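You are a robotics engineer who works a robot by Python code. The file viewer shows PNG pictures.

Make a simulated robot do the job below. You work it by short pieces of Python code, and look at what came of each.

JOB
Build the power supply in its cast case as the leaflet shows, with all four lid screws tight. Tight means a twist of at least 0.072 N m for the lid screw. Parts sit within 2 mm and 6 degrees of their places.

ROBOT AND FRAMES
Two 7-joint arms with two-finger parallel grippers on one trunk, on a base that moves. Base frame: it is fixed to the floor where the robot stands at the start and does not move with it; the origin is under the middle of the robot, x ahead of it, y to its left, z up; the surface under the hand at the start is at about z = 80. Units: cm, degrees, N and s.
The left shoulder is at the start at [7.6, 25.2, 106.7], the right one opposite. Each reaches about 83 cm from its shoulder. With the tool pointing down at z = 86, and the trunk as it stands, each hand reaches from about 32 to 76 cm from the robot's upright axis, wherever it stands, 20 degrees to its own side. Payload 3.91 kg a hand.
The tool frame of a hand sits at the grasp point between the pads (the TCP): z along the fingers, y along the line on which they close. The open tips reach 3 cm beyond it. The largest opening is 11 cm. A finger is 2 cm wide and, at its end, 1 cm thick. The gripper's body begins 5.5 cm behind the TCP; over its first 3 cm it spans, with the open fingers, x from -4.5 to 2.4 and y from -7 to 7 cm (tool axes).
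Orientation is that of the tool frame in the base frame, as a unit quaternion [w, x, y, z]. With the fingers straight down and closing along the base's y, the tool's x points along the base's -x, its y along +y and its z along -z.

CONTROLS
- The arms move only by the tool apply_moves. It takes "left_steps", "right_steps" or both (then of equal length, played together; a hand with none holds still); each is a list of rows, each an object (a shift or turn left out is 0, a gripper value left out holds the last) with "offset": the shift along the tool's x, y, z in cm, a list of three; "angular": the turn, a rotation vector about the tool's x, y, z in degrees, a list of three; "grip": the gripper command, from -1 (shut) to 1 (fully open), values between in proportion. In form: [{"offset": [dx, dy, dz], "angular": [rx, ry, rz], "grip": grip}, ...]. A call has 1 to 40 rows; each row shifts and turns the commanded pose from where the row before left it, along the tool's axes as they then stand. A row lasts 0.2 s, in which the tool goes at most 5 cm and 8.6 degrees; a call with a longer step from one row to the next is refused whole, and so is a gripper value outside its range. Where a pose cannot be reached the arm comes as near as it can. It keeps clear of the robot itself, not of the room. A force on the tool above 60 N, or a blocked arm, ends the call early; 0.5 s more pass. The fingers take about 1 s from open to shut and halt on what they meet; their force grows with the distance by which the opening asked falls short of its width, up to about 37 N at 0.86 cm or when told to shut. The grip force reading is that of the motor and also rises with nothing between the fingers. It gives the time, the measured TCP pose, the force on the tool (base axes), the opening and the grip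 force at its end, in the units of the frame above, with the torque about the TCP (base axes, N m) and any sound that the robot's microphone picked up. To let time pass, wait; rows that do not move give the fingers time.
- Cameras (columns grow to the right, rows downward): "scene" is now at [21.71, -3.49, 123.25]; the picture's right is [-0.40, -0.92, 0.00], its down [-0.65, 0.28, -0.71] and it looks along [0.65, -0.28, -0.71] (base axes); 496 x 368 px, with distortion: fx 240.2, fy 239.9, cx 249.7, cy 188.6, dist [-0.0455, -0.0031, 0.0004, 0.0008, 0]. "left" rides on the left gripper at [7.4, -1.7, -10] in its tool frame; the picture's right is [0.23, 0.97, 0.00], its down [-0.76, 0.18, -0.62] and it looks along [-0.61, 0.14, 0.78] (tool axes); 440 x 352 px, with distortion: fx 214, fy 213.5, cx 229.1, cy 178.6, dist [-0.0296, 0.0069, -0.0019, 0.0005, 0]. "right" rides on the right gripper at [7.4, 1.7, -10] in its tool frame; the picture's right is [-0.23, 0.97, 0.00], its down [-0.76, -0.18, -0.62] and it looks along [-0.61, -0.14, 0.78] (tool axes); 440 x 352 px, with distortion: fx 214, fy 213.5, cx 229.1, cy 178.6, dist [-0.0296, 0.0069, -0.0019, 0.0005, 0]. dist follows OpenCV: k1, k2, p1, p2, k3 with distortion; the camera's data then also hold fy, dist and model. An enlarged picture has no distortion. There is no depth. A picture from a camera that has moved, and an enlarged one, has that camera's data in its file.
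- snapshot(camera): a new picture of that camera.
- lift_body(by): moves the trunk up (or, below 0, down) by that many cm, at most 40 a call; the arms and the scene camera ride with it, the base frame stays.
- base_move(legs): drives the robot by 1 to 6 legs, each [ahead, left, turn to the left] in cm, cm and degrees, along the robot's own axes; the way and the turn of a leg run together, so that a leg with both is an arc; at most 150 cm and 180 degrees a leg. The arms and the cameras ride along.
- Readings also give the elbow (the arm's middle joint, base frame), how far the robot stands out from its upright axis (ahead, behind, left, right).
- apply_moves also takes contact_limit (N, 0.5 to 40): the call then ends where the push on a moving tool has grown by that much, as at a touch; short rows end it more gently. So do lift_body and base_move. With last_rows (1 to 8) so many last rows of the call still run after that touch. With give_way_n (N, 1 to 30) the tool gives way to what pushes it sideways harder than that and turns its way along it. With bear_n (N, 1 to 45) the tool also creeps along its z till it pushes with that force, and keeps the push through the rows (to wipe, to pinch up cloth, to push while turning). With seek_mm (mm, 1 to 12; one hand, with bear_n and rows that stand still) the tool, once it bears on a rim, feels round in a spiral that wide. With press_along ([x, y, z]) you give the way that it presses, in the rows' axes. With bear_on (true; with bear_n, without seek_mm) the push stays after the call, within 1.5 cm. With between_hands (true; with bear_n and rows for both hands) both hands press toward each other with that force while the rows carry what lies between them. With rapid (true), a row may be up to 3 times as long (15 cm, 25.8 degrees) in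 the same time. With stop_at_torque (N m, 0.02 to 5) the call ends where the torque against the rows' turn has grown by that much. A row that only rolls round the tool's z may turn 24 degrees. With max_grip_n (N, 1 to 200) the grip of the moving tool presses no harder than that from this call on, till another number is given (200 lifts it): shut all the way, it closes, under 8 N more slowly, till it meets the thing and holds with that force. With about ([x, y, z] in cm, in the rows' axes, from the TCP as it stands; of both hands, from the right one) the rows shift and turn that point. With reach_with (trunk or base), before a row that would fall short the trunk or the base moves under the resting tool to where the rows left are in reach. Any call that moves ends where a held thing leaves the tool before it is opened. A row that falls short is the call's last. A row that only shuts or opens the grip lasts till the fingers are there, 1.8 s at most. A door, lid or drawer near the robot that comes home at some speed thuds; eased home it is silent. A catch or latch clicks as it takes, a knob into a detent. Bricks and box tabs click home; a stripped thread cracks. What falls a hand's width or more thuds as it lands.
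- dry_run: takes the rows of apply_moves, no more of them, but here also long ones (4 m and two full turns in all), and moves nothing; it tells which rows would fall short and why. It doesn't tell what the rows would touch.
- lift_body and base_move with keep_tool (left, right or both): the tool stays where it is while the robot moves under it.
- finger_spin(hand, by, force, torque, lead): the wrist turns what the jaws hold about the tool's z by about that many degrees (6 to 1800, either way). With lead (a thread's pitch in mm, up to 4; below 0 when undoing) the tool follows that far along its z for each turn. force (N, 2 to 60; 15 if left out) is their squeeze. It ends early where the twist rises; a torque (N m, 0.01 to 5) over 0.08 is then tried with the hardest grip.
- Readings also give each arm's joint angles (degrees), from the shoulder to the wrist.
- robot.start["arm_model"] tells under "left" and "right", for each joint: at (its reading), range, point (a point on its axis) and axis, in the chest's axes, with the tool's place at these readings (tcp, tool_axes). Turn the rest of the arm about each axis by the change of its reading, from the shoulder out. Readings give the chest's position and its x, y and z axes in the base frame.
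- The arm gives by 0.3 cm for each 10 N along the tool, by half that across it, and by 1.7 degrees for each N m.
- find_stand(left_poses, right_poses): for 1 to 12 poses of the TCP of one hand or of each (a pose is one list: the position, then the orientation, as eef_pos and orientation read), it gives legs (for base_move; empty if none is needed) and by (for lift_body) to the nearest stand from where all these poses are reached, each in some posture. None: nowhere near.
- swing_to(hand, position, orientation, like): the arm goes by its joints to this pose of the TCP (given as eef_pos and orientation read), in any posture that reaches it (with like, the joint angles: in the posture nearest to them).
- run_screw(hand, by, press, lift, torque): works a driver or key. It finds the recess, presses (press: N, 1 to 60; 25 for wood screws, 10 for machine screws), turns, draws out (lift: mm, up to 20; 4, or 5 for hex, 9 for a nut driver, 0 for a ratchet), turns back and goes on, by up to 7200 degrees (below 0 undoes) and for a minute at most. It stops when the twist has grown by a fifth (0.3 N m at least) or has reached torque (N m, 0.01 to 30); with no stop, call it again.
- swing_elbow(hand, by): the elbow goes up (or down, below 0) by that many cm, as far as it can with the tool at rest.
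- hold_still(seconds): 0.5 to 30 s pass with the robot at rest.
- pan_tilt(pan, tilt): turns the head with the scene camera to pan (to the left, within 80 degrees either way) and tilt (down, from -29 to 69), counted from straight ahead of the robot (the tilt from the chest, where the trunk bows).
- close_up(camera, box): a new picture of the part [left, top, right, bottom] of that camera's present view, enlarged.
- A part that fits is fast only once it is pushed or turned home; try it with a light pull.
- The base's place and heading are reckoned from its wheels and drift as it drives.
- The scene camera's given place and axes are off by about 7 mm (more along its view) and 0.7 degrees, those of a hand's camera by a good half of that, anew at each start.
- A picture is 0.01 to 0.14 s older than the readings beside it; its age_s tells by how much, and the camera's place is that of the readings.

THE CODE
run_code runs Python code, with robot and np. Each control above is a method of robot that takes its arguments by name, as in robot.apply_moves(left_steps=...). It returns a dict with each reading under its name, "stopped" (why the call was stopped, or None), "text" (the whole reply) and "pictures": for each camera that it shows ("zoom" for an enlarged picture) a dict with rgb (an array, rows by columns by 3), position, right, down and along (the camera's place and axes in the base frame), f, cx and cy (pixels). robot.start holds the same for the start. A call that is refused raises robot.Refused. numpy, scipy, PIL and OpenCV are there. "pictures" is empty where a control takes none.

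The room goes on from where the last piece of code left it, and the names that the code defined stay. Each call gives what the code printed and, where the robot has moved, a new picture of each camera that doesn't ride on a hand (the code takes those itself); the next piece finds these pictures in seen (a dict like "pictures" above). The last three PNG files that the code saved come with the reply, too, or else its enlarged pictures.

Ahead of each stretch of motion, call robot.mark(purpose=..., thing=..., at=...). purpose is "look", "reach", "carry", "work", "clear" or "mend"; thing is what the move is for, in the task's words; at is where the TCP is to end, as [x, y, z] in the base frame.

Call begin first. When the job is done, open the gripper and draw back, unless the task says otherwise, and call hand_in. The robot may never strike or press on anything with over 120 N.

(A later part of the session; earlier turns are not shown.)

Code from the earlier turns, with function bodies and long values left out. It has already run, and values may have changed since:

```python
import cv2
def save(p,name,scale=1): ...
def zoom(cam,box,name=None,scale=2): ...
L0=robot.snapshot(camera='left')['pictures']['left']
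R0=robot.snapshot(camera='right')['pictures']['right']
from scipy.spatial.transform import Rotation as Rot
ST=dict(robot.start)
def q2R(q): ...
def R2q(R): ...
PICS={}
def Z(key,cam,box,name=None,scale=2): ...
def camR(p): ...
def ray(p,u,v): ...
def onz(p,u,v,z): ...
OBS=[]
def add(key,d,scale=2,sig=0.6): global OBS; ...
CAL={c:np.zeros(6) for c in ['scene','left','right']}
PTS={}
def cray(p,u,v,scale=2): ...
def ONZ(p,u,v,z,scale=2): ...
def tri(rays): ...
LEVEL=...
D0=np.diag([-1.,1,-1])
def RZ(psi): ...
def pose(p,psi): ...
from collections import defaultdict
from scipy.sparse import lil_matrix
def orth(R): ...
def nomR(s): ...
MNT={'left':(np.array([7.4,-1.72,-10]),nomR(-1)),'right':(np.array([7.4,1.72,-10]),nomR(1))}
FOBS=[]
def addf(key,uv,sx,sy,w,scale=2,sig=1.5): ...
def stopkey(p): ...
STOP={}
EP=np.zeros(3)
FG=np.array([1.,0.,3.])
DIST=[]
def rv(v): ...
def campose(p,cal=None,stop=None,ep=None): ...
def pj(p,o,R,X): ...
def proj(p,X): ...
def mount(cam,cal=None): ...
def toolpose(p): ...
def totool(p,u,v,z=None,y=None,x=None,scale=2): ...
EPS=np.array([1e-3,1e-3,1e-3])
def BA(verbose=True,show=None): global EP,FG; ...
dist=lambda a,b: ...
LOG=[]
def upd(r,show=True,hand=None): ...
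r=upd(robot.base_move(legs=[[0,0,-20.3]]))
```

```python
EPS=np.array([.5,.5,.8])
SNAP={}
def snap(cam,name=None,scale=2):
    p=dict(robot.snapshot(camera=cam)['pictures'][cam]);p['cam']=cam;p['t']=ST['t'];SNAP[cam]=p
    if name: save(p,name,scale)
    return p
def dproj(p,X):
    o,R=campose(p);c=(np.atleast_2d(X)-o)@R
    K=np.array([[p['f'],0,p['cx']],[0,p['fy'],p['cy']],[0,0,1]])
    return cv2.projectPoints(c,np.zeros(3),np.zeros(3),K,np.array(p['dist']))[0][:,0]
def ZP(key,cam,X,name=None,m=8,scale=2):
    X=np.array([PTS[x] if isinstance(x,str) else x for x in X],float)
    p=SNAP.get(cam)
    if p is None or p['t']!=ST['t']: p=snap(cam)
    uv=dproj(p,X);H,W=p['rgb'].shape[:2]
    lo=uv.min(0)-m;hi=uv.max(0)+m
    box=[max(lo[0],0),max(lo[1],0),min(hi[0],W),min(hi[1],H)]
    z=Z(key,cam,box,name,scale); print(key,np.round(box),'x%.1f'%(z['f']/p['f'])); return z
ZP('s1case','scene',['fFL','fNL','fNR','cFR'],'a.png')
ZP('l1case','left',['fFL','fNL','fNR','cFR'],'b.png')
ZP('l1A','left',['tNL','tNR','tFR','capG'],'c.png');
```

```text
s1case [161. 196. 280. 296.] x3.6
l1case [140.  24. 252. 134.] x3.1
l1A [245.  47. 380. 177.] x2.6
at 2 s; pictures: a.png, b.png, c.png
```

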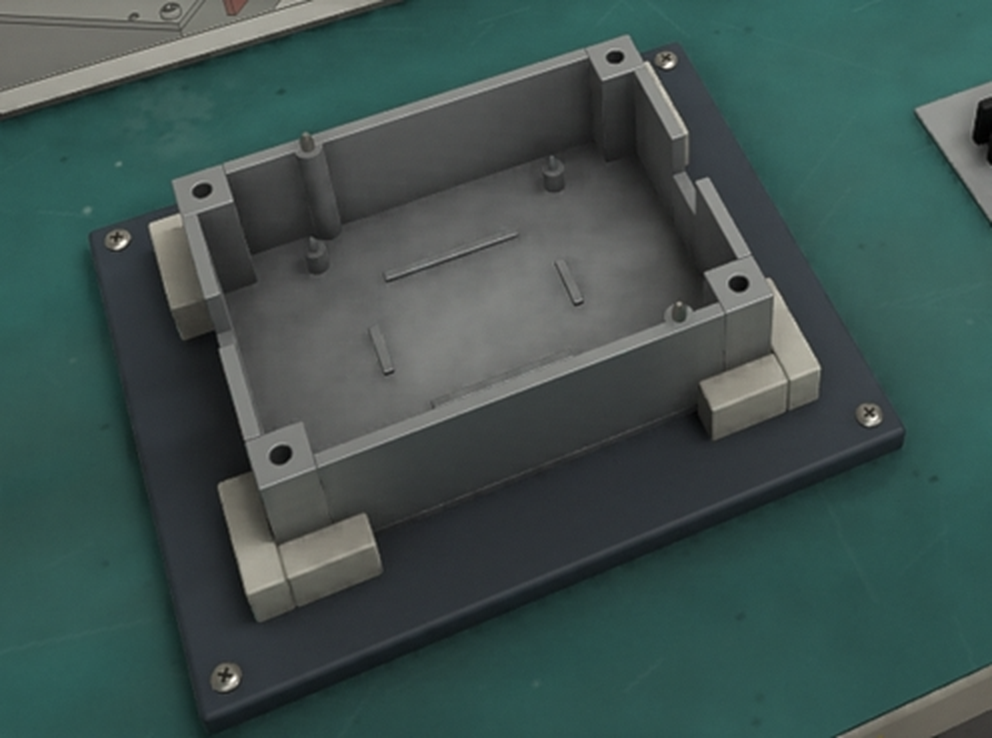

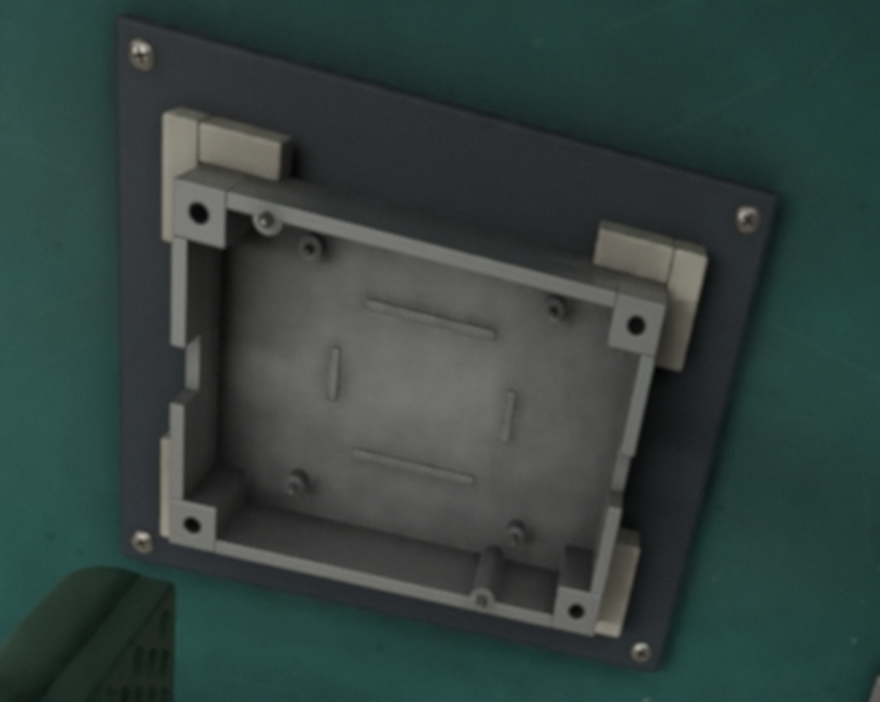

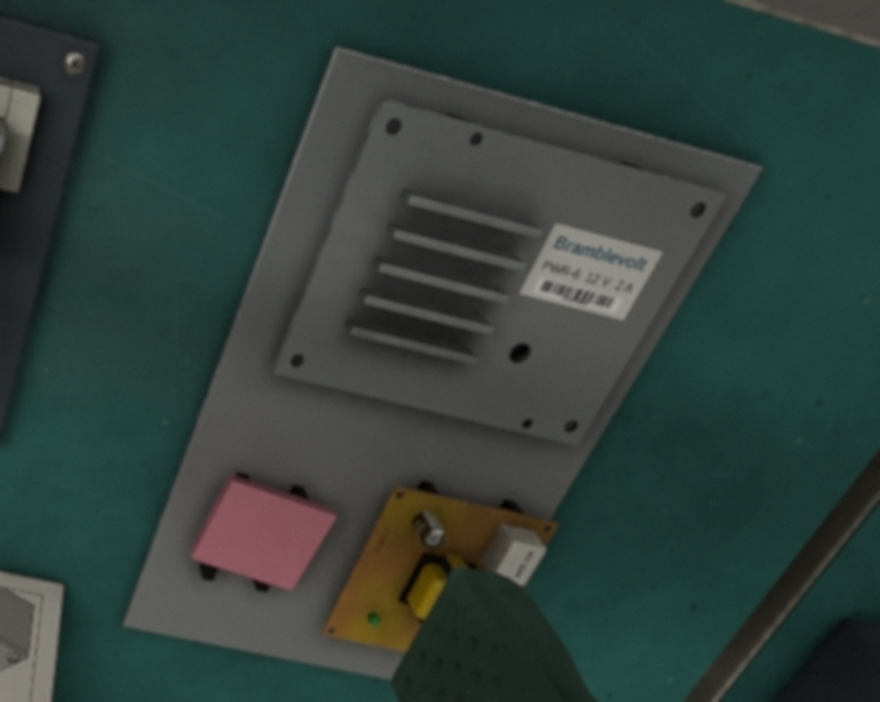

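```python
add('s1case',dict(cFL=(201.5,190),cFR=(615,57.5),cNL=(281,454),cNR=(738.5,283.5),fFL=(117,238),fNL=(225,676),fNR=(869,413),fFR=(666,59)))
add('l1case',dict(cNR=(199,212),cNL=(636,325),cFL=(576,610),cFR=(192.5,524.5),fNR=(141,55),fNL=(748,219),fFL=(641,652),fFR=(142,542)))
add('l1A',dict(lNR=(393.5,126),lpN=(476,138.5),lNL=(698,209),lFL=(571,426),lpF=(527,423.5),lH=(520,352.5),lFR=(297,360),tNR=(336,48),tNL=(762,168),tFR=(123,626),bhNR=(399.5,495),bhNL=(548,528),bhFR=(331,631),fNL=(74,63)))
ZP('s1pad','scene',['pFL','pFR','pNL','pNR'],'a.png',m=14)
ZP('r1C','right',['uNL','uNR','uFL',[35.7,-52.8,80]],'b.png',m=4)
ZP('s1C','scene',['uNL','uNR','uFL',[35.7,-52.8,80]],'c.png',m=4);
```

```text
s1pad [ 74. 215. 130. 265.] x7.1
r1C [231.  97. 308. 159.] x5.6
s1C [274. 191. 353. 246.] x6.2
at 2 s; pictures: a.png, b.png, c.png
```

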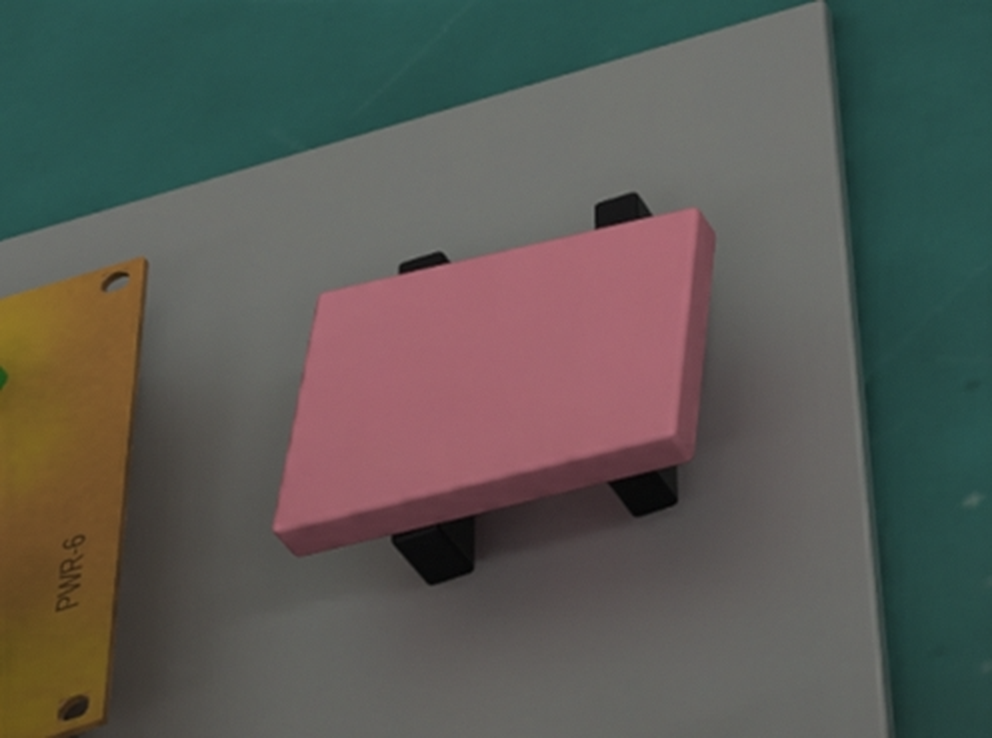

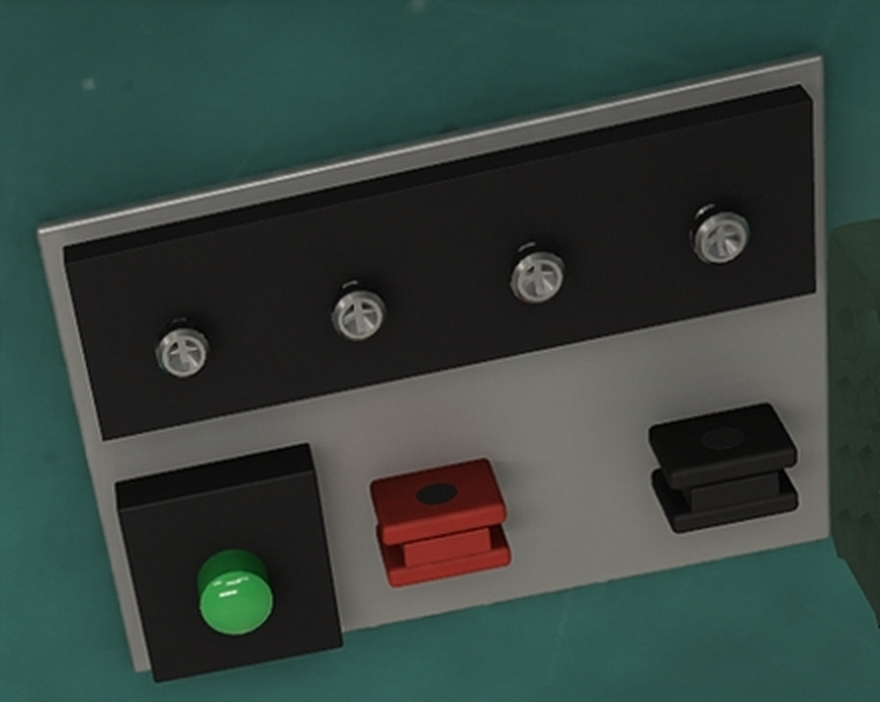

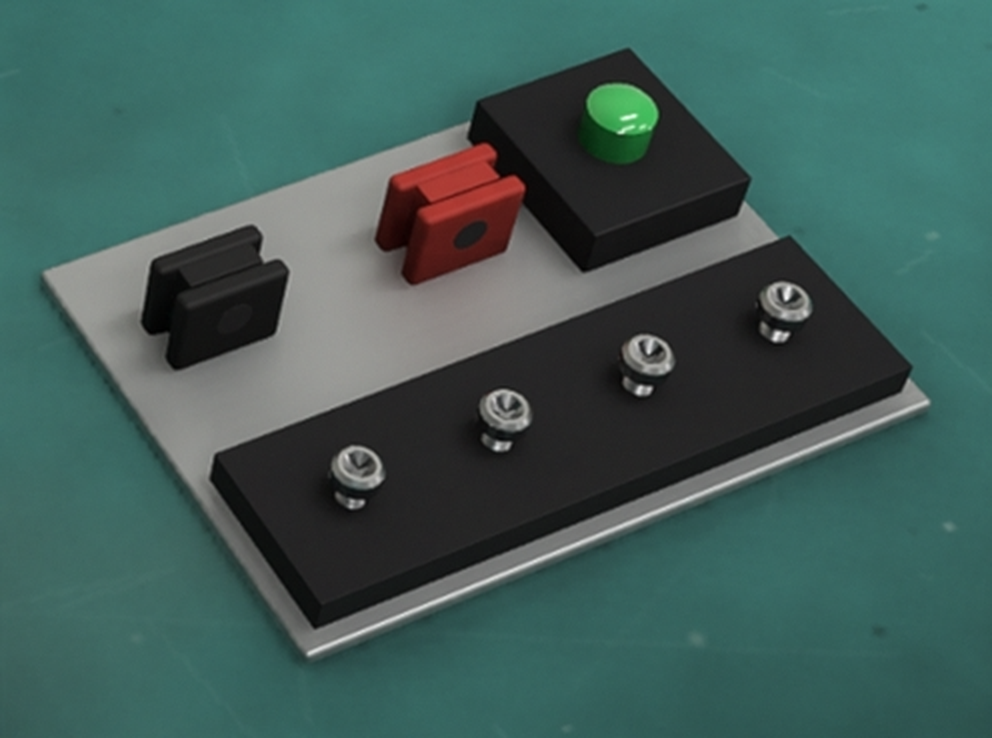

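```python
add('s1pad',dict(pFL=(319,294),pFR=(699,208),pNR=(677,437),pNL=(273,531),bhFR=(116,281),bhNR=(73,708),tFR=(824,1)),sig=1.5)
OBS=[o for o in OBS if not(o[0]=='l0A' and o[1]=='pFR')]
add('l1A',dict(pNR=(235,478),pNL=(337,514),pFL=(291,590),pFR=(192,556)),sig=1)
add('r1C',dict(sc4=(183,354),sc3=(359,317),sc2=(538,278),sc1=(722,239),uNR=(38,229),uNL=(823,57),uFL=(829,538)),sig=1)
add('s1C',dict(sc1=(359,463),sc2=(507,406),sc3=(650,351),sc4=(787,297),uFL=(42,273),uNL=(307,655),uNR=(930,401)),sig=1)
add('s0case',dict(rFL=(353,266),rFR=(509,259.5),rLF=(334,318),rLN=(344,372),rRF=(555,307),rRN=(571,360),bFL=(286,201),bFR=(568,188),pinF=(315,86),pinN=(725,392)),sig=0.8)
add('s1case',dict(rFL=(386,275),rFR=(516,233.5),rLF=(374,326),rLN=(390,371),rRF=(562,260),rRN=(579,301),bFL=(313,236),bFR=(552,155),pinF=(305,132),pinN=(680,302)),sig=0.8)
add('l1case',dict(rFL=(473,480),rFR=(354,453),rNR=(367,302),rNL=(495,335),rLN=(512,391),rLF=(506,441),rRN=(336,348),rRF=(333,399)),sig=0.8)
add('l0case',dict(rFL=(469,292),rFR=(325,201),rNR=(361,27),rNL=(511,131),rLN=(524,206),rLF=(513,261),rRN=(316,65),rRF=(308,128),bFR=(228,209),bFL=(501,374),pinF=(418,417)),sig=1)
add('r0case',dict(rNR=(356,328),rNL=(497,345),rRN=(311,378),rRF=(297,432),rFR=(307,486),rLN=(500,403),rLF=(482,457)),sig=0.8)
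LEVEL+= [['rFL','rFR','rNL','rNR','rLN','rLF','rRN','rRF'],['pFL','pFR','pNL','pNR']]
BA()
def caseframe():
    global C0,PSI,CR
    C0=np.mean([PTS[n] for n in ['cFL','cFR','cNL','cNR']],0)
    l=PTS['cFL']+PTS['cNL']-PTS['cFR']-PTS['cNR'];a=PTS['cFL']-PTS['cNL']+PTS['cFR']-PTS['cNR']
    PSI=np.degrees(0.66*np.arctan2(-l[0],l[1])+0.34*np.arctan2(a[1],a[0]));CR=rv([0,0,PSI])
def toC(X):
    if isinstance(X,str): X=PTS[X]
    return CR.T@(np.asarray(X)-[C0[0],C0[1],0])
def W(a,l,z): return CR@np.array([a,l,z],float)+[C0[0],C0[1],0]
caseframe();print(C0,PSI)
for n in PTS: print(n,toC(n))
print('pad bottom', [toC(ONZ('s1pad',694,460,z)) for z in (81.2,81.3,81.4)])
```

```text
chi2 137.7 556 222 {'scene': array([-0.024,  0.767,  0.094,  0.627,  0.351, -0.031]), 'left': array([-0.441,  0.05 ,  0.367,  0.15 ,  0.08 , -0.387]), 'right': array([ 0.555, -0.044,  0.518,  0.269,  0.205, -0.338])} EP [-0.051 -0.038  0.143] FG [0.975 0.021 2.983]
  outlier ('r0A', 'pNR') [0.553 2.014]
[ 43.169 -25.11   84.938] -20.050119023160782
cFL [ 4.312  6.016 84.939]
cFR [ 4.314 -6.009 84.938]
cNL [-4.307  6.006 84.935]
cNR [-4.319 -6.013 84.939]
fFL [ 7.093  8.744 80.835]
fNL [-6.994  8.734 80.832]
fNR [-6.981 -8.726 80.836]
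fFR [ 7.087 -8.737 80.835]
lFL [ 0.873 32.174 81.659]
lFR [ 0.856 20.095 81.664]
lNL [-7.799 32.163 81.662]
lNR [-7.796 20.085 81.662]
lpF [ 1.177 30.36  81.661]
lpN [-8.088 23.099 81.661]
lH [-1.461 28.544 81.662]
tNL [-9.468 34.627 80.   ]
tNR [-9.432 17.616 80.001]
tFR [15.619 17.639 80.   ]
pFL [10.765 23.925 81.991]
pFR [10.204 18.94  81.992]
pNR [ 6.19  19.333 81.99 ]
pNL [ 6.789 24.325 81.991]
bhFR [12.728 26.85  81.44 ]
bhNR [ 5.473 26.832 81.441]
bhNL [ 5.473 33.884 81.435]
sc1 [ -4.502 -17.511  81.617]
sc2 [ -4.496 -20.523  81.615]
sc3 [ -4.493 -23.532  81.616]
sc4 [ -4.493 -26.542  81.616]
uFL [  2.577 -15.438  79.999]
uNL [ -6.56  -15.446  80.001]
uNR [ -6.547 -28.592  79.998]
trFR [10.539 29.974 83.996]
trFL [10.531 30.695 84.026]
trNR [ 7.582 29.959 83.958]
trNL [ 7.575 30.698 83.972]
capB [ 6.394 28.366 83.041]
capG [12.341 32.064 82.627]
reNL [ 5.644 33.254 83.085]
reNR [ 5.737 31.811 82.941]
reFR [ 7.628 31.825 82.974]
reFL [ 7.613 33.323 83.017]
rFL [ 2.297  1.974 81.279]
rFR [ 2.28  -1.952 81.277]
rLF [ 0.796  2.786 81.278]
rLN [-0.756  2.757 81.275]
rRF [ 0.784 -2.735 81.278]
rRN [-0.757 -2.76  81.278]
bFL [ 3.569  3.594 82.415]
bFR [ 3.505 -3.59  82.53 ]
pinF [ 4.624  3.024 85.548]
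pinN [-4.508 -4.263 85.418]
rNR [-2.251 -1.944 81.277]
rNL [-2.269  2.004 81.28 ]
pad bottom [array([ 6.371, 19.424, 81.2  ]), array([ 6.289, 19.39 , 81.3  ]), array([ 6.206, 19.356, 81.4  ])]
at 2 s; pictures: none, as the robot has not moved
```

```python
CMD={h:[np.array(ST[h+'_eef_pos'],float),q2R(ST[h+'_orientation'])] for h in ['left','right']}
CMD['left']=list(toolpose('l1case'));CMD['right']=list(toolpose('r1C'))
print(CMD, ST['left_eef_pos'],ST['right_eef_pos'])
def yawof(R):
    M=R@D0; return float(np.degrees(np.arctan2(M[1,0]-M[0,1],M[0,0]+M[1,1])))
def tilt(R): return np.degrees(CR.T@R[:,2])[:2]
def g(w): return float(np.clip(w/11*2-1,-1,1))
GR={'left':11.,'right':11.}
def blend(pts,rad):
    pts=[np.array(p,float) for p in pts];out=[pts[0]]
    rad=np.broadcast_to(rad,max(len(pts)-2,1))
    for i in range(1,len(pts)-1):
        a,b,c=pts[i-1:i+2];la=np.linalg.norm(b-a);lc=np.linalg.norm(c-b)
        p0=b+(a-b)*min(rad[i-1]/la,0.5 if i>1 else 0.95);p2=b+(c-b)*min(rad[i-1]/lc,0.5 if i<len(pts)-2 else 0.95)
        out+=[(1-t)**2*p0+2*t*(1-t)*b+t*t*p2 for t in np.linspace(0,1,15)]
    out.append(pts[-1]);out=np.array(out)
    s=np.r_[0,np.cumsum(np.linalg.norm(np.diff(out,axis=0),axis=1))]
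    ss=np.linspace(0,s[-1],400)
    return np.stack([np.interp(ss,s,out[:,k]) for k in range(3)],1),ss
def plan(h,wps,R1=None,dyaw=None,w=None,v=4.0,om=8.2,rad=3,turn=(0,0),gspan=(0,0.8),start=None,nmin=2):
    """wps: world points; turn: path lengths at the start and the end without turning"""
    p0,R0=start or CMD[h]
    P,s=blend([p0]+list(wps),rad);Ls=max(s[-1],1e-6)
    if R1 is None: R1=R0
    dy=(yawof(R1)-yawof(R0)+180)%360-180
    if dyaw is not None: dy+=360*round((dyaw-dy)/360)
    rest=Rot.from_matrix((rv([0,0,dy])@R0).T@R1).as_rotvec(degrees=True)
    f=np.clip((s-turn[0])/max(Ls-turn[0]-turn[1],1e-6),0,1)
    ang=np.hypot(dy,np.linalg.norm(rest))
    cost=np.r_[0,np.cumsum(np.maximum(np.diff(s)/v,np.diff(f)*ang/om))]
    T=cost[-1]; ramp=min(3.,max(T,1.)); n=max(nmin,int(np.ceil(T+ramp)))
    tt=(np.arange(n)+.5);vel=np.minimum(1,np.minimum(tt,n-tt)/ramp)
    while vel.sum()<T:
        n+=1;tt=(np.arange(n)+.5);vel=np.minimum(1,np.minimum(tt,n-tt)/ramp)
    cs=np.cumsum(vel)/vel.sum()*T
    rows=[];p,R=p0,R0
    for i,c in enumerate(cs):
        pn=np.array([np.interp(c,cost,P[:,k]) for k in range(3)]);fn=np.interp(c,cost,f)
        Rn=rv([0,0,dy*fn])@R0@rv(rest*fn)
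        row={'offset':(R.T@(pn-p)).tolist(),'angular':Rot.from_matrix(R.T@Rn).as_rotvec(degrees=True).tolist()}
        if w is not None:
            k=np.clip(((i+1)/n-gspan[0])/(gspan[1]-gspan[0]),0,1)
            if k>0: row['grip']=g(w)
        rows.append(row);p,R=pn,Rn
    return rows,[p,R]
def rep(h):
    p=np.array(ST[h+'_eef_pos']);R=q2R(ST[h+'_orientation'])
    print('t',ST['t'],h,'meas',toC(p),'yaw %.2f'%(yawof(R)-PSI),'tilt',tilt(R),'| cmd',toC(CMD[h][0]),'yaw %.2f'%(yawof(CMD[h][1])-PSI))
    print('  F',CR.T@ST[h+'_ft_force'],'T',CR.T@ST[h+'_torque'],'w',ST[h+'_width'],'gf',ST[h+'_finger_force'],'q',ST[h+'_joint angles'],'chest',ST['chest position'])
KNOWN=('t:','left_','right_','stands out','chest ','trunk travel','head pan','robot x')
def extra(r):
    e=[l for l in r['text'].split('\n') if not l.startswith(KNOWN) or 'mean' in l]
    if e or r['stopped']: print('  >>',r['stopped'],e)
def run(h,rows,end=None,**kw):
    r=upd(robot.apply_moves(**{h+'_steps':rows},**kw),show=False)
    if end is not None and not r['stopped']: CMD[h]=[end[0].copy(),end[1].copy()]
    elif r['stopped'] or end is None: CMD[h]=[np.array(ST[h+'_eef_pos'],float),q2R(ST[h+'_orientation'])]
    rep(h);extra(r);return r
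def dry(h,rows): 
    t=robot.dry_run(**{h+'_steps':rows})['text'];print(len(rows),'rows:',t);return t
def RC(y): return RZ(PSI+y)
rows,end=plan('left',[W(8.49,21.63,94),W(8.49,21.63,87.5)],RC(-6.2),w=6.4,rad=6,turn=(0,3))
dry('left',rows)
```

```text
{'left': [array([ 39.84 , -16.879, 115.87 ]), array([[-0.938,  0.346, -0.   ],
       [ 0.346,  0.938,  0.001],
       [ 0.   ,  0.   , -1.   ]])], 'right': [array([ 18.809, -46.159, 110.329]), array([[-0.938,  0.345, -0.001],
       [ 0.345,  0.938,  0.001],
       [ 0.001,  0.001, -1.   ]])]} [39.83, -16.91, 115.86] [18.68, -46.23, 110.31]
13 rows: every row is in reach
at 2 s; pictures: scene
```

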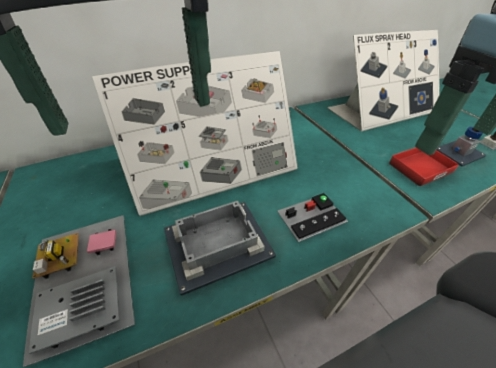

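```python
robot.mark(purpose='reach',thing='pink pad',at=W(8.49,21.63,84.6).tolist())
r=run('left',rows,end)
print(r['pictures'].keys())
snap('left','a.png')
ZP('l2pad','left',['pFL','pFR','pNL','pNR',W(8.5,25.5,84.5),W(8.5,17.8,84.5)],'b.png',m=20)
ZP('l2A','left',['lFL','lFR','bhNL','bhNR','lH'],'c.png',m=12);
```

```text
t 4.7 left meas [ 8.451 21.533 87.48 ] yaw -6.19 tilt [-0.028  0.227] | cmd [ 8.49 21.63 87.5 ] yaw -6.20
  F [0.298 0.641 0.2  ] T [-0.016  0.015 -0.01 ] w 6.41 gf 0.1 q [123.5, 26.6, -93.1, 84.5, 91.6, -87.9, 51.8] chest [5.53, -2.0, 107.82]
  >> None ["left joints allow a turn about the tool's z of: [220.0, -120.0]"]
dict_keys([])
l2pad [158.  76. 311. 178.] x2.8
l2A [215.   0. 437. 122.] x1.9
at 5 s; pictures: scene, a.png, b.png, c.png
```

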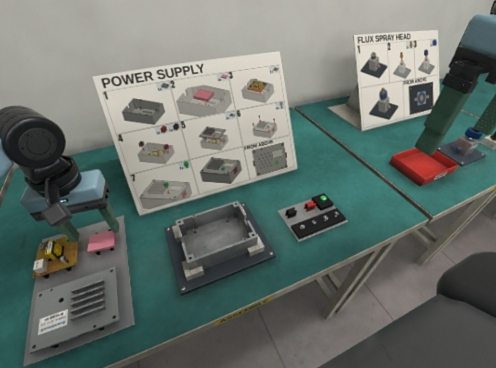

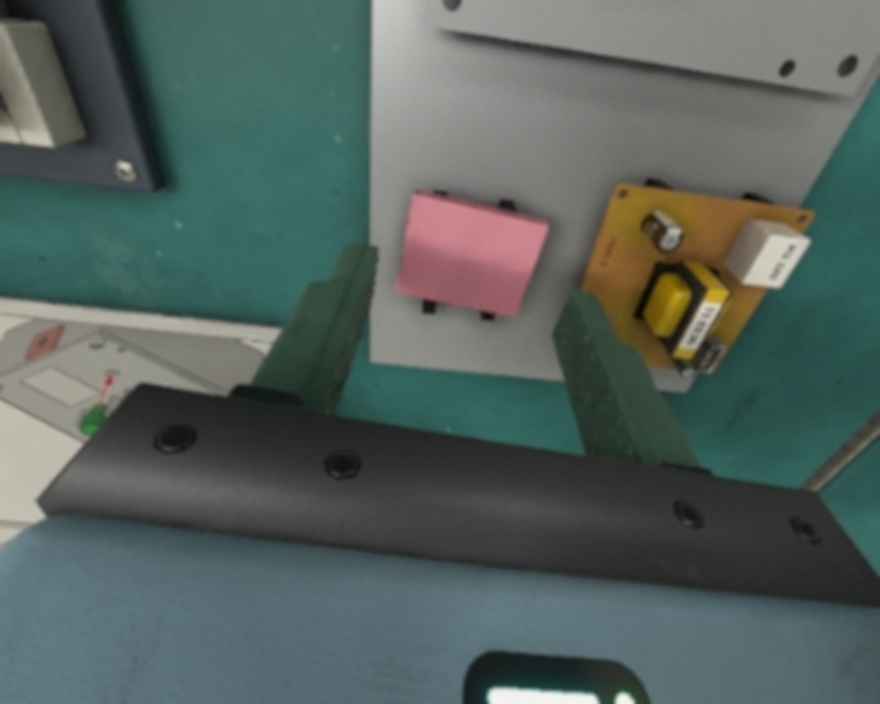

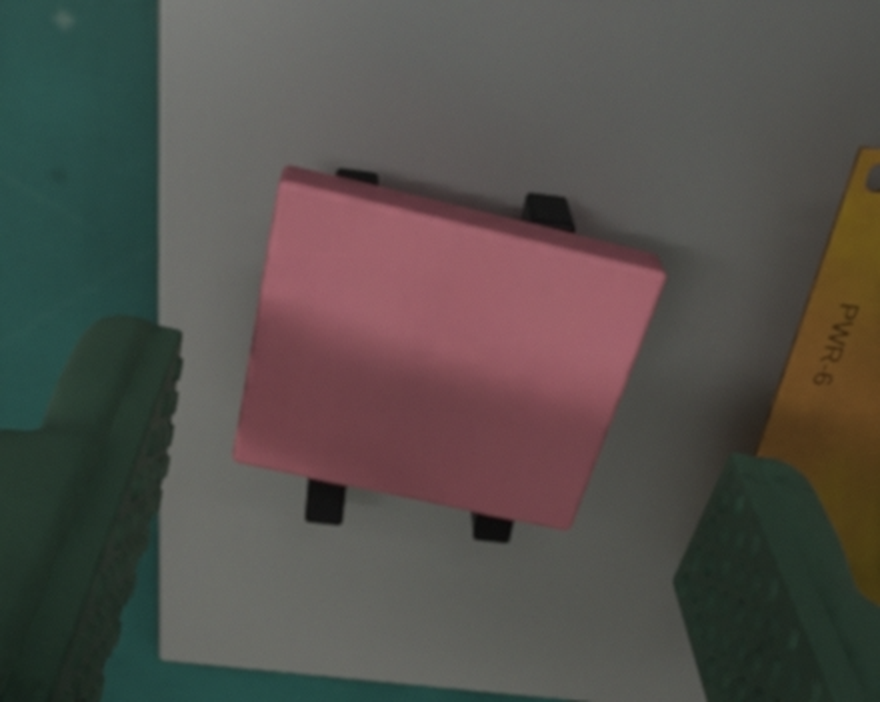

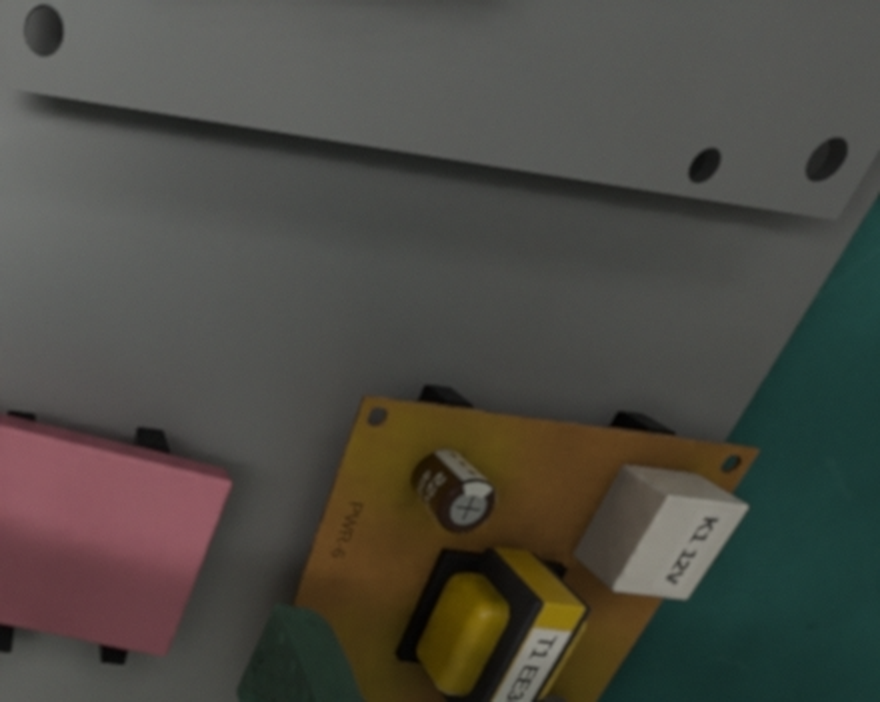

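```python
add('l2pad',dict(pNR=(280,180),pNL=(667,273),pFL=(570,531),pFR=(233,461),tFR=(160,659)),sig=1.2)
add('l2A',dict(lFR=(43.5,30.5),lpF=(704.5,165),lFL=(826.5,159),bhNR=(378,416),bhNL=(732,464),capB=(468,510)))
addf('l2pad',(182,331),1,-1,6.41);addf('l2pad',(733,453),1,1,6.41);addf('l2pad',(672,580),-1,1,6.41)
BA();caseframe()
def where(key):
    p,R=toolpose(key);h=PICS[key]['cam'];print('vis',toC(p),'yaw %.2f'%(yawof(R)-PSI),'tilt',tilt(R),'| cmd',toC(CMD[h][0]),'yaw %.2f'%(yawof(CMD[h][1])-PSI),'stop',STOP.get(stopkey(PICS[key])));return [p,R]
tp=where('l2pad')
for n in ['pFL','pFR','pNL','pNR']: print(n,toC(n),tp[1].T@(PTS[n]-tp[0]))
ZP('l2fix','left',['fFL',W(4.3,6,81)],'a.png',m=20);ZP('l2brd','left',['bhNL','bhNR','bhFR','capG','reNL'],'b.png',m=8);
```

```text
chi2 151.5 590 228 {'scene': array([-0.02 ,  0.745,  0.051,  0.617,  0.381, -0.04 ]), 'left': array([-0.441,  0.063,  0.316,  0.178,  0.074, -0.367]), 'right': array([ 0.562, -0.028,  0.462,  0.299,  0.186, -0.342])} EP [-0.042 -0.046  0.146] FG [0.977 0.044 2.985]
  outlier ('s0A', 'pNR') [-1.723  0.59 ]
  outlier ('r0A', 'pNR') [0.382 2.416]
vis [ 8.618 21.69  87.301] yaw -6.28 tilt [-0.048  0.109] | cmd [ 8.526 21.654 87.5  ] yaw -6.20 stop [-0.005  0.011  0.006  0.057  0.    -0.039]
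pFL [10.781 23.917 82.015] [-1.912  2.441  5.289]
pFR [10.229 18.939 82.014] [-1.908 -2.568  5.281]
pNL [ 6.805 24.325 82.015] [2.085 2.412 5.292]
pNR [ 6.239 19.356 82.01 ] [ 2.103 -2.59   5.289]
l2fix [  0.  16.  82. 106.] x3.8
l2brd [276.  89. 414. 195.] x3.1
at 5 s; pictures: a.png, b.png
```

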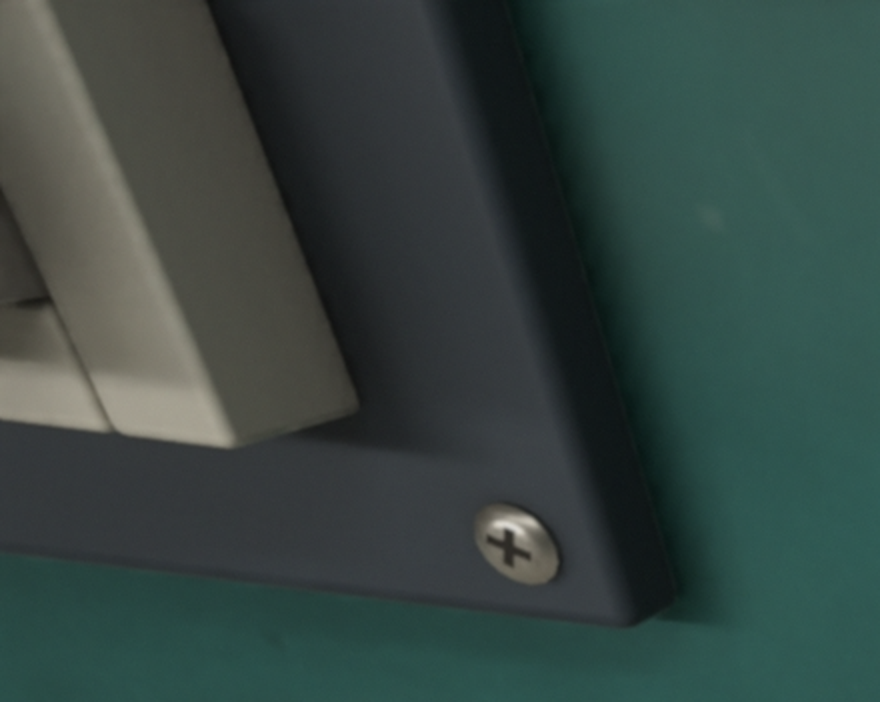

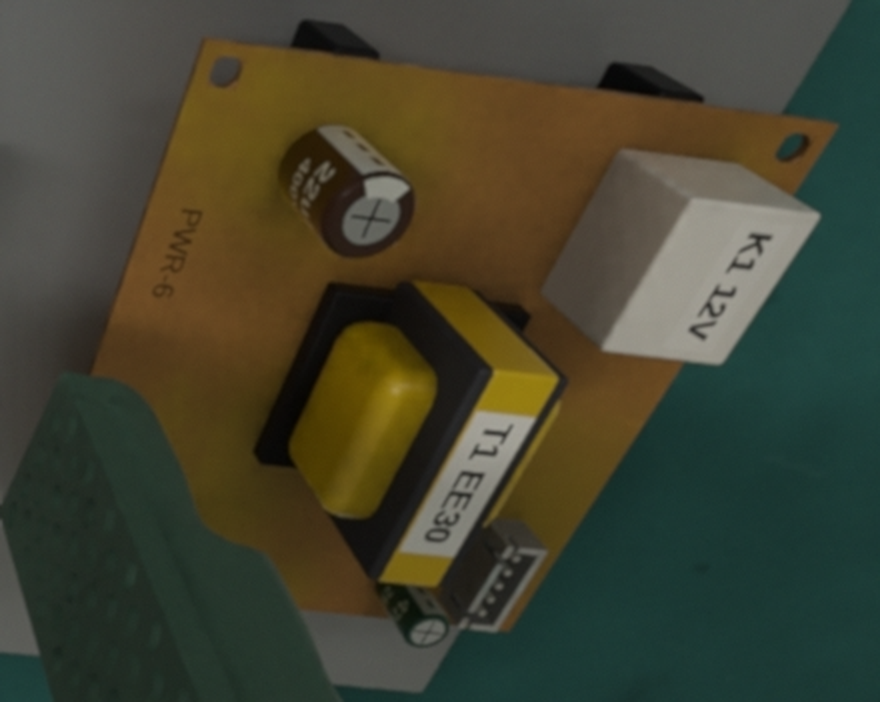

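```python
add('l2fix',dict(fFL=(508.5,548.5)),sig=0.8)
add('l2brd',dict(bhNR=(226,71),bhNL=(793,147),capB=(371,218),capG=(427,632),trNR=(493,370),trNL=(557,378),trFR=(379,582),trFL=(437,586)),sig=0.8)
def fuse(p):
    if p['cam']!='scene' and 'pos0' not in p:
        p['pos0']=np.array(p['position']); p['position']=0.5*(p['pos0']+p['tp']+p['tR']@MNT[p['cam']][0])
for p in PICS.values(): fuse(p)
_Z=Z
def Z(key,cam,box,name=None,scale=2):
    z=_Z(key,cam,box,name,scale);fuse(z);return z
BA();caseframe();tp=where('l2pad')
pc=np.mean([PTS[n] for n in ['pFL','pFR','pNL','pNR']],0);print(toC(pc),tp[1].T@(pc-tp[0]))
CMD['left']=[tp[0],CMD['left'][1]]
rows,end=plan('left',[pc+[0,0,2.6]],v=1.2)
r=run('left',rows+[{'grip':-1}],end,max_grip_n=12)
ZP('l3pad','left',['pFL','pFR','pNL','pNR'],'b.png',m=20);ZP('s3pad','scene',['pFL','pFR','pNL','pNR'],'a.png',m=20);
```

```text
chi2 157.2 608 228 {'scene': array([ 0.035,  0.732,  0.031,  0.633,  0.386, -0.05 ]), 'left': array([-0.444,  0.064,  0.304,  0.173,  0.08 , -0.374]), 'right': array([ 0.558, -0.032,  0.451,  0.28 ,  0.205, -0.34 ])} EP [-0.038 -0.023  0.128] FG [0.978 0.048 2.985]
  outlier ('s0A', 'pNR') [-1.759  0.597]
  outlier ('r0A', 'pNR') [0.379 2.43 ]
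vis [ 8.62  21.651 87.375] yaw -6.28 tilt [-0.041  0.124] | cmd [ 8.591 21.692 87.5  ] yaw -6.20 stop [ 0.001  0.008 -0.012  0.069 -0.011 -0.038]
[ 8.496 21.59  82.128] [ 0.111 -0.085  5.247]
t 7.2 left meas [ 8.373 21.412 84.75 ] yaw -6.19 tilt [-0.028  0.227] | cmd [ 8.496 21.59  84.728] yaw -6.20
  F [-0.701  0.17  -0.4  ] T [ 0.022 -0.003  0.02 ] w 4.96 gf 9.9 q [121.0, 26.4, -93.8, 84.5, 89.6, -85.8, 52.2] chest [5.53, -2.01, 107.82]
  >> None ["left joints allow a turn about the tool's z of: [220.0, -120.0]"]
l3pad [177.  94. 304. 200.] x3.3
s3pad [ 67. 210. 135. 272.] x5.7
at 7 s; pictures: scene, b.png, a.png
```

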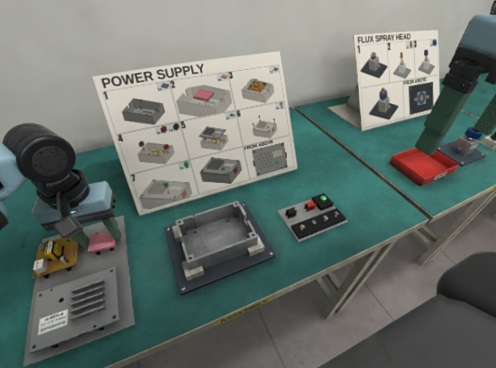

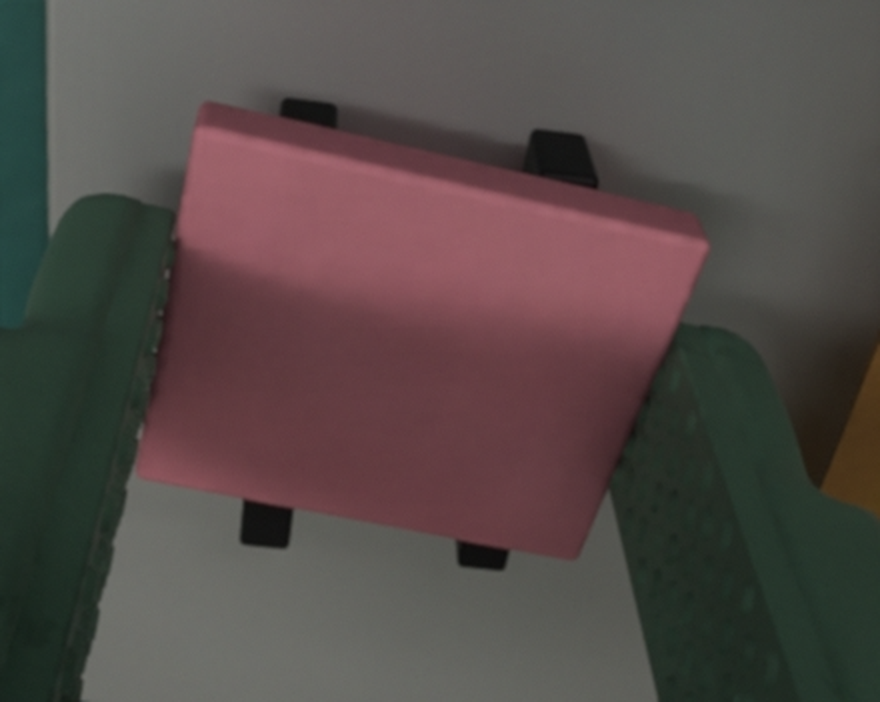

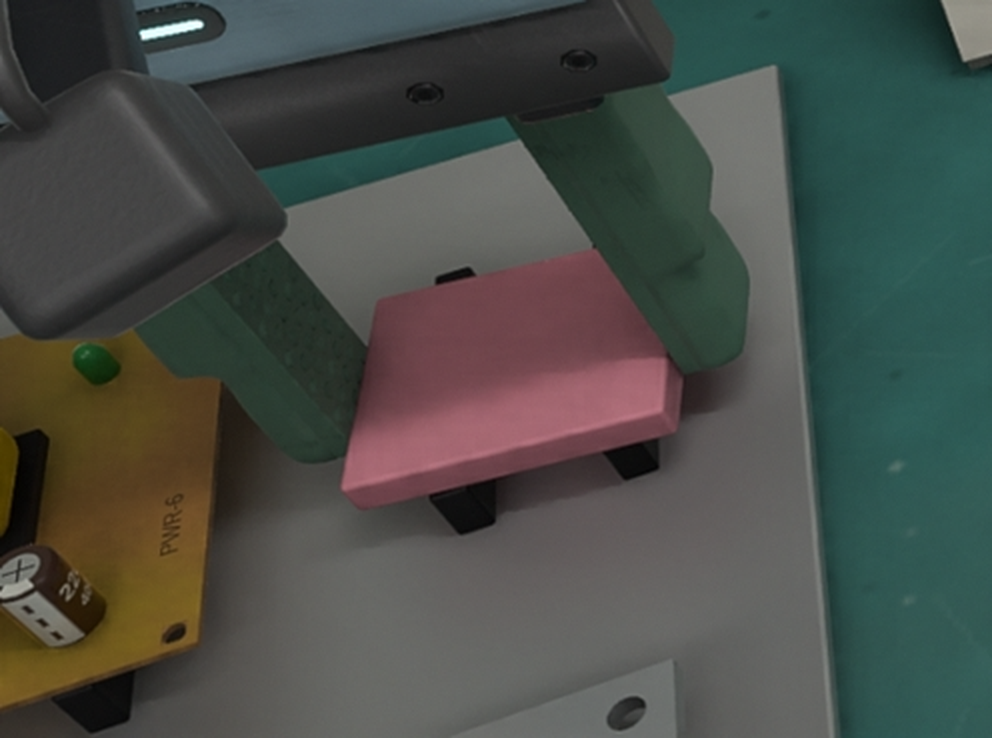

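```python
for uv in [(192,126),(711,246),(578,561),(133,478)]: print(totool('l3pad',*uv,z=2.6))
rows,end=plan('left',[W(8.5,21.6,91),W(0,0,91),W(0,0,87)],RC(0),rad=[4,2.5],turn=(3,3))
if 'every row' in dry('left',rows):
    robot.mark(purpose='carry',thing='pink pad',at=W(0,0,84.5).tolist())
    r=run('left',rows,end)
    snap('left','a.png')
    ZP('l4case','left',['cFL','cFR','cNL','cNR'],'b.png',m=12)
    ZP('s4case','scene',['cFL','cFR','cNL','cNR'],'c.png',m=12)
```

```text
[ 1.997 -2.513  2.6  ]
[1.99  2.501 2.6  ]
[-1.965  2.514  2.6  ]
[-2.002 -2.513  2.6  ]
11 rows: every row is in reach
t 9.8 left meas [-0.132 -0.086 87.12 ] yaw 0.13 tilt [-0.133  0.093] | cmd [ 0.  0. 87.] yaw 0.00
  F [-1.23 -0.13  0.9 ] T [ 0.015  0.016 -0.02 ] w 4.96 gf 9.6 q [122.4, -2.1, -92.1, 77.9, 91.1, -88.1, 80.2] chest [5.46, -2.09, 107.91]
  >> None ["left joints allow a turn about the tool's z of: [250.0, -90.0]"]
l4case [129.  49. 368. 227.] x1.8
s4case [167. 192. 265. 270.] x4.7
at 10 s; pictures: scene, a.png, b.png, c.png
```

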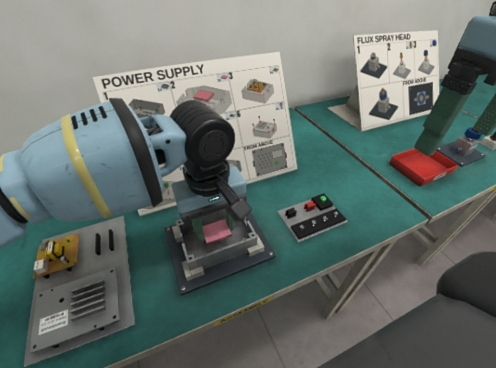

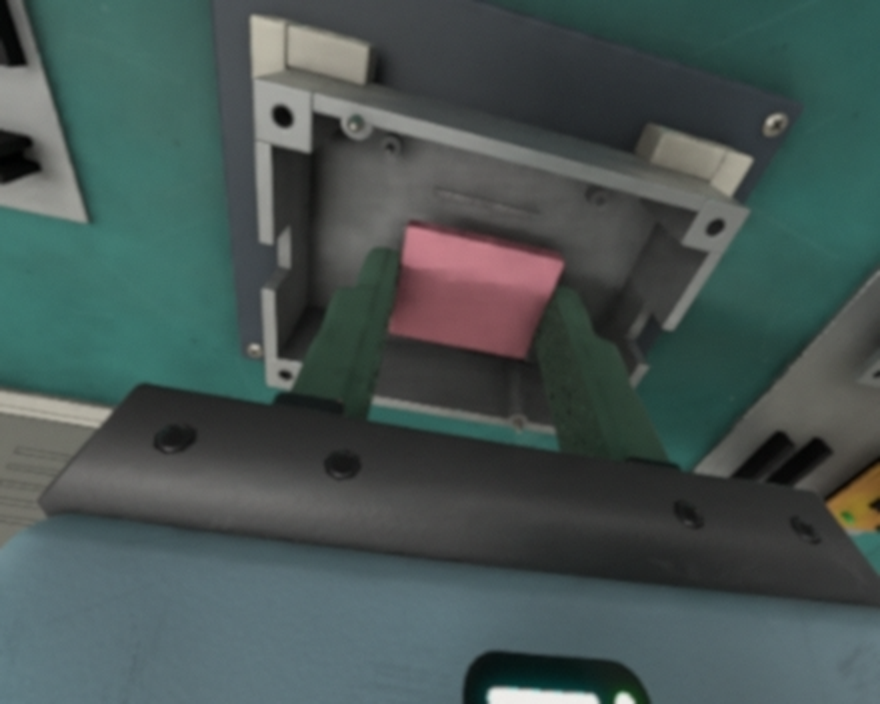

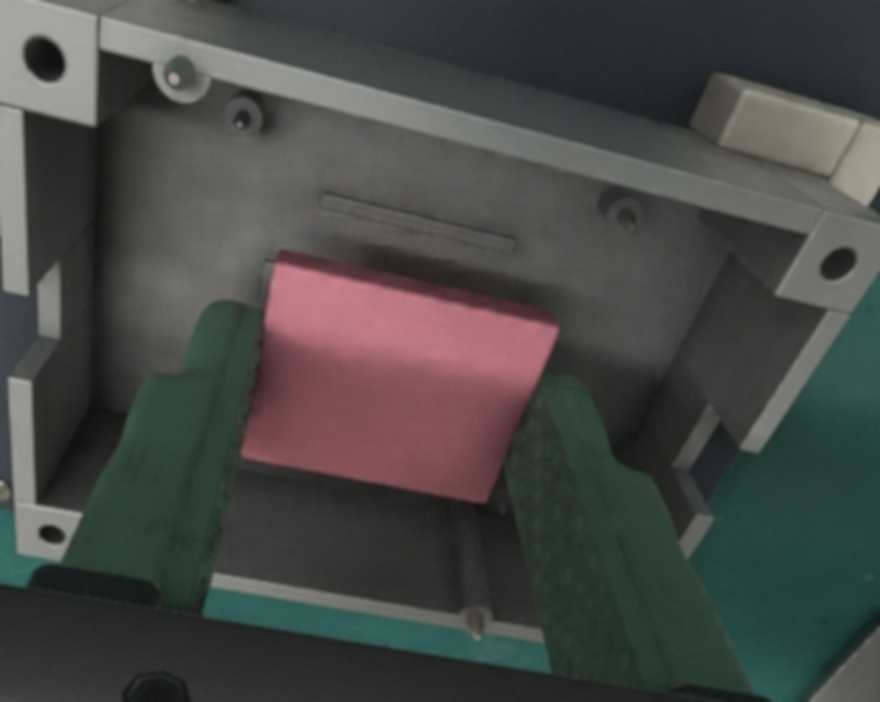

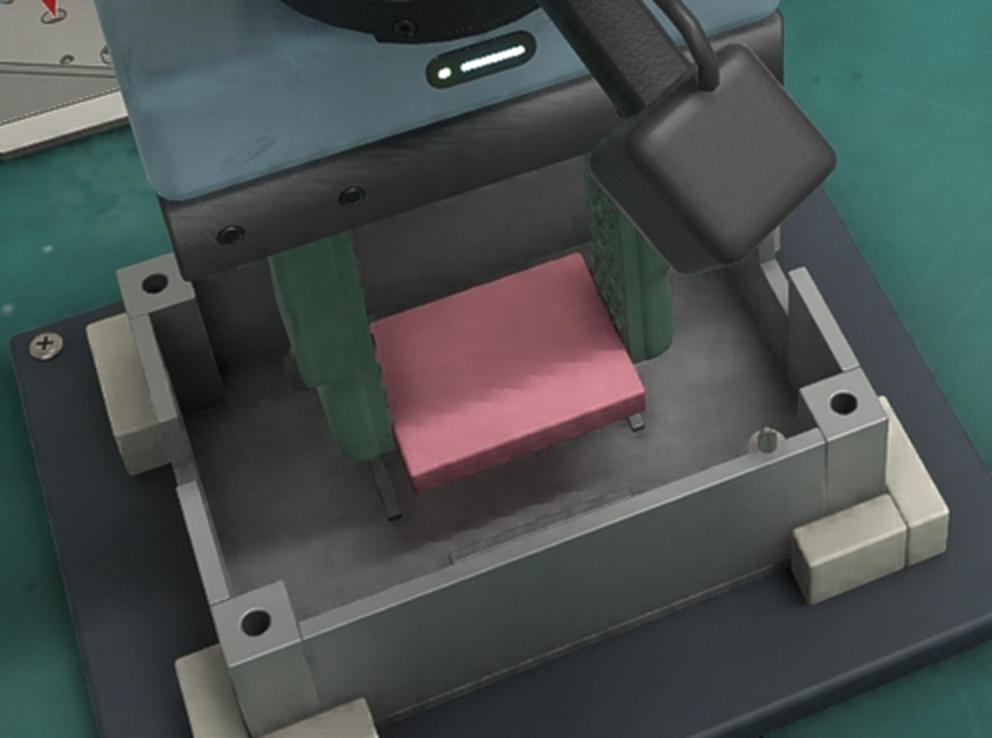

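```python
add('l4case',dict(cNR=(44,59),cNL=(838.5,263.5),cFR=(51.5,534.5),rNR=(322,202),rNL=(516,247),pinN=(174,78),pinF=(476,639),bNR=(241,123),bNL=(630,222)))
add('l1case',dict(bNL=(555,312),bNR=(308,250)),sig=1.2)
add('r0case',dict(bNL=(583,320),bFR=(250,533),pinN=(338,266)),sig=1.2)
BA();caseframe();tp=where('l4case')
for uv in [(274,263),(559,326),(487,503),(242,457)]: print(totool('l4case',*uv,z=2.6))
for n in ['rNR','rNL','rFL','rFR','rLN','rRN','bNR','bNL','bFL','bFR','pinN','pinF']: print(n,toC(n))
ZP('l4a','left',['cNR','pinN','bNR'],'a.png',m=14);ZP('l4b','left',['cNL','bNL','fNL'],'b.png',m=10);ZP('l4c','left',[W(-1,-6.6,85),W(1,-6.6,85),'cFR','fFR'],'c.png',m=10);
```

```text
chi2 165.7 642 240 {'scene': array([ 0.038,  0.742,  0.015,  0.621,  0.402, -0.047]), 'left': array([-0.443,  0.076,  0.306,  0.222,  0.076, -0.366]), 'right': array([ 0.56 , -0.023,  0.449,  0.316,  0.199, -0.343])} EP [-0.053  0.004  0.105] FG [0.978 0.049 2.985]
  outlier ('s0A', 'pNR') [-1.768  0.594]
  outlier ('r0A', 'pNR') [0.362 2.432]
vis [-0.007 -0.081 87.098] yaw 0.06 tilt [-0.205  0.058] | cmd [ 0.053  0.005 87.   ] yaw 0.02 stop [ 0.074 -0.017 -0.015 -0.015 -0.017  0.008]
[ 1.997 -2.498  2.6  ]
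[2.04  2.467 2.6  ]
[-1.959  2.526  2.6  ]
[-1.989 -2.486  2.6  ]
rNR [-2.223 -1.953 81.474]
rNL [-2.258  2.003 81.476]
rFL [ 2.286  1.967 81.474]
rFR [ 2.27  -1.949 81.472]
rLN [-0.757  2.748 81.47 ]
rRN [-0.757 -2.754 81.474]
bNR [-3.496 -3.583 82.503]
bNL [-3.459  3.668 82.347]
bFL [ 3.557  3.581 82.602]
bFR [ 3.464 -3.57  82.745]
pinN [-4.623 -4.175 85.782]
pinF [ 4.664  2.995 85.667]
l4a [127.  46. 208.  90.] x5.3
l4b [291.  54. 397. 125.] x4.0
l4c [117. 108. 153. 198.] x3.9
at 10 s; pictures: a.png, b.png, c.png
```

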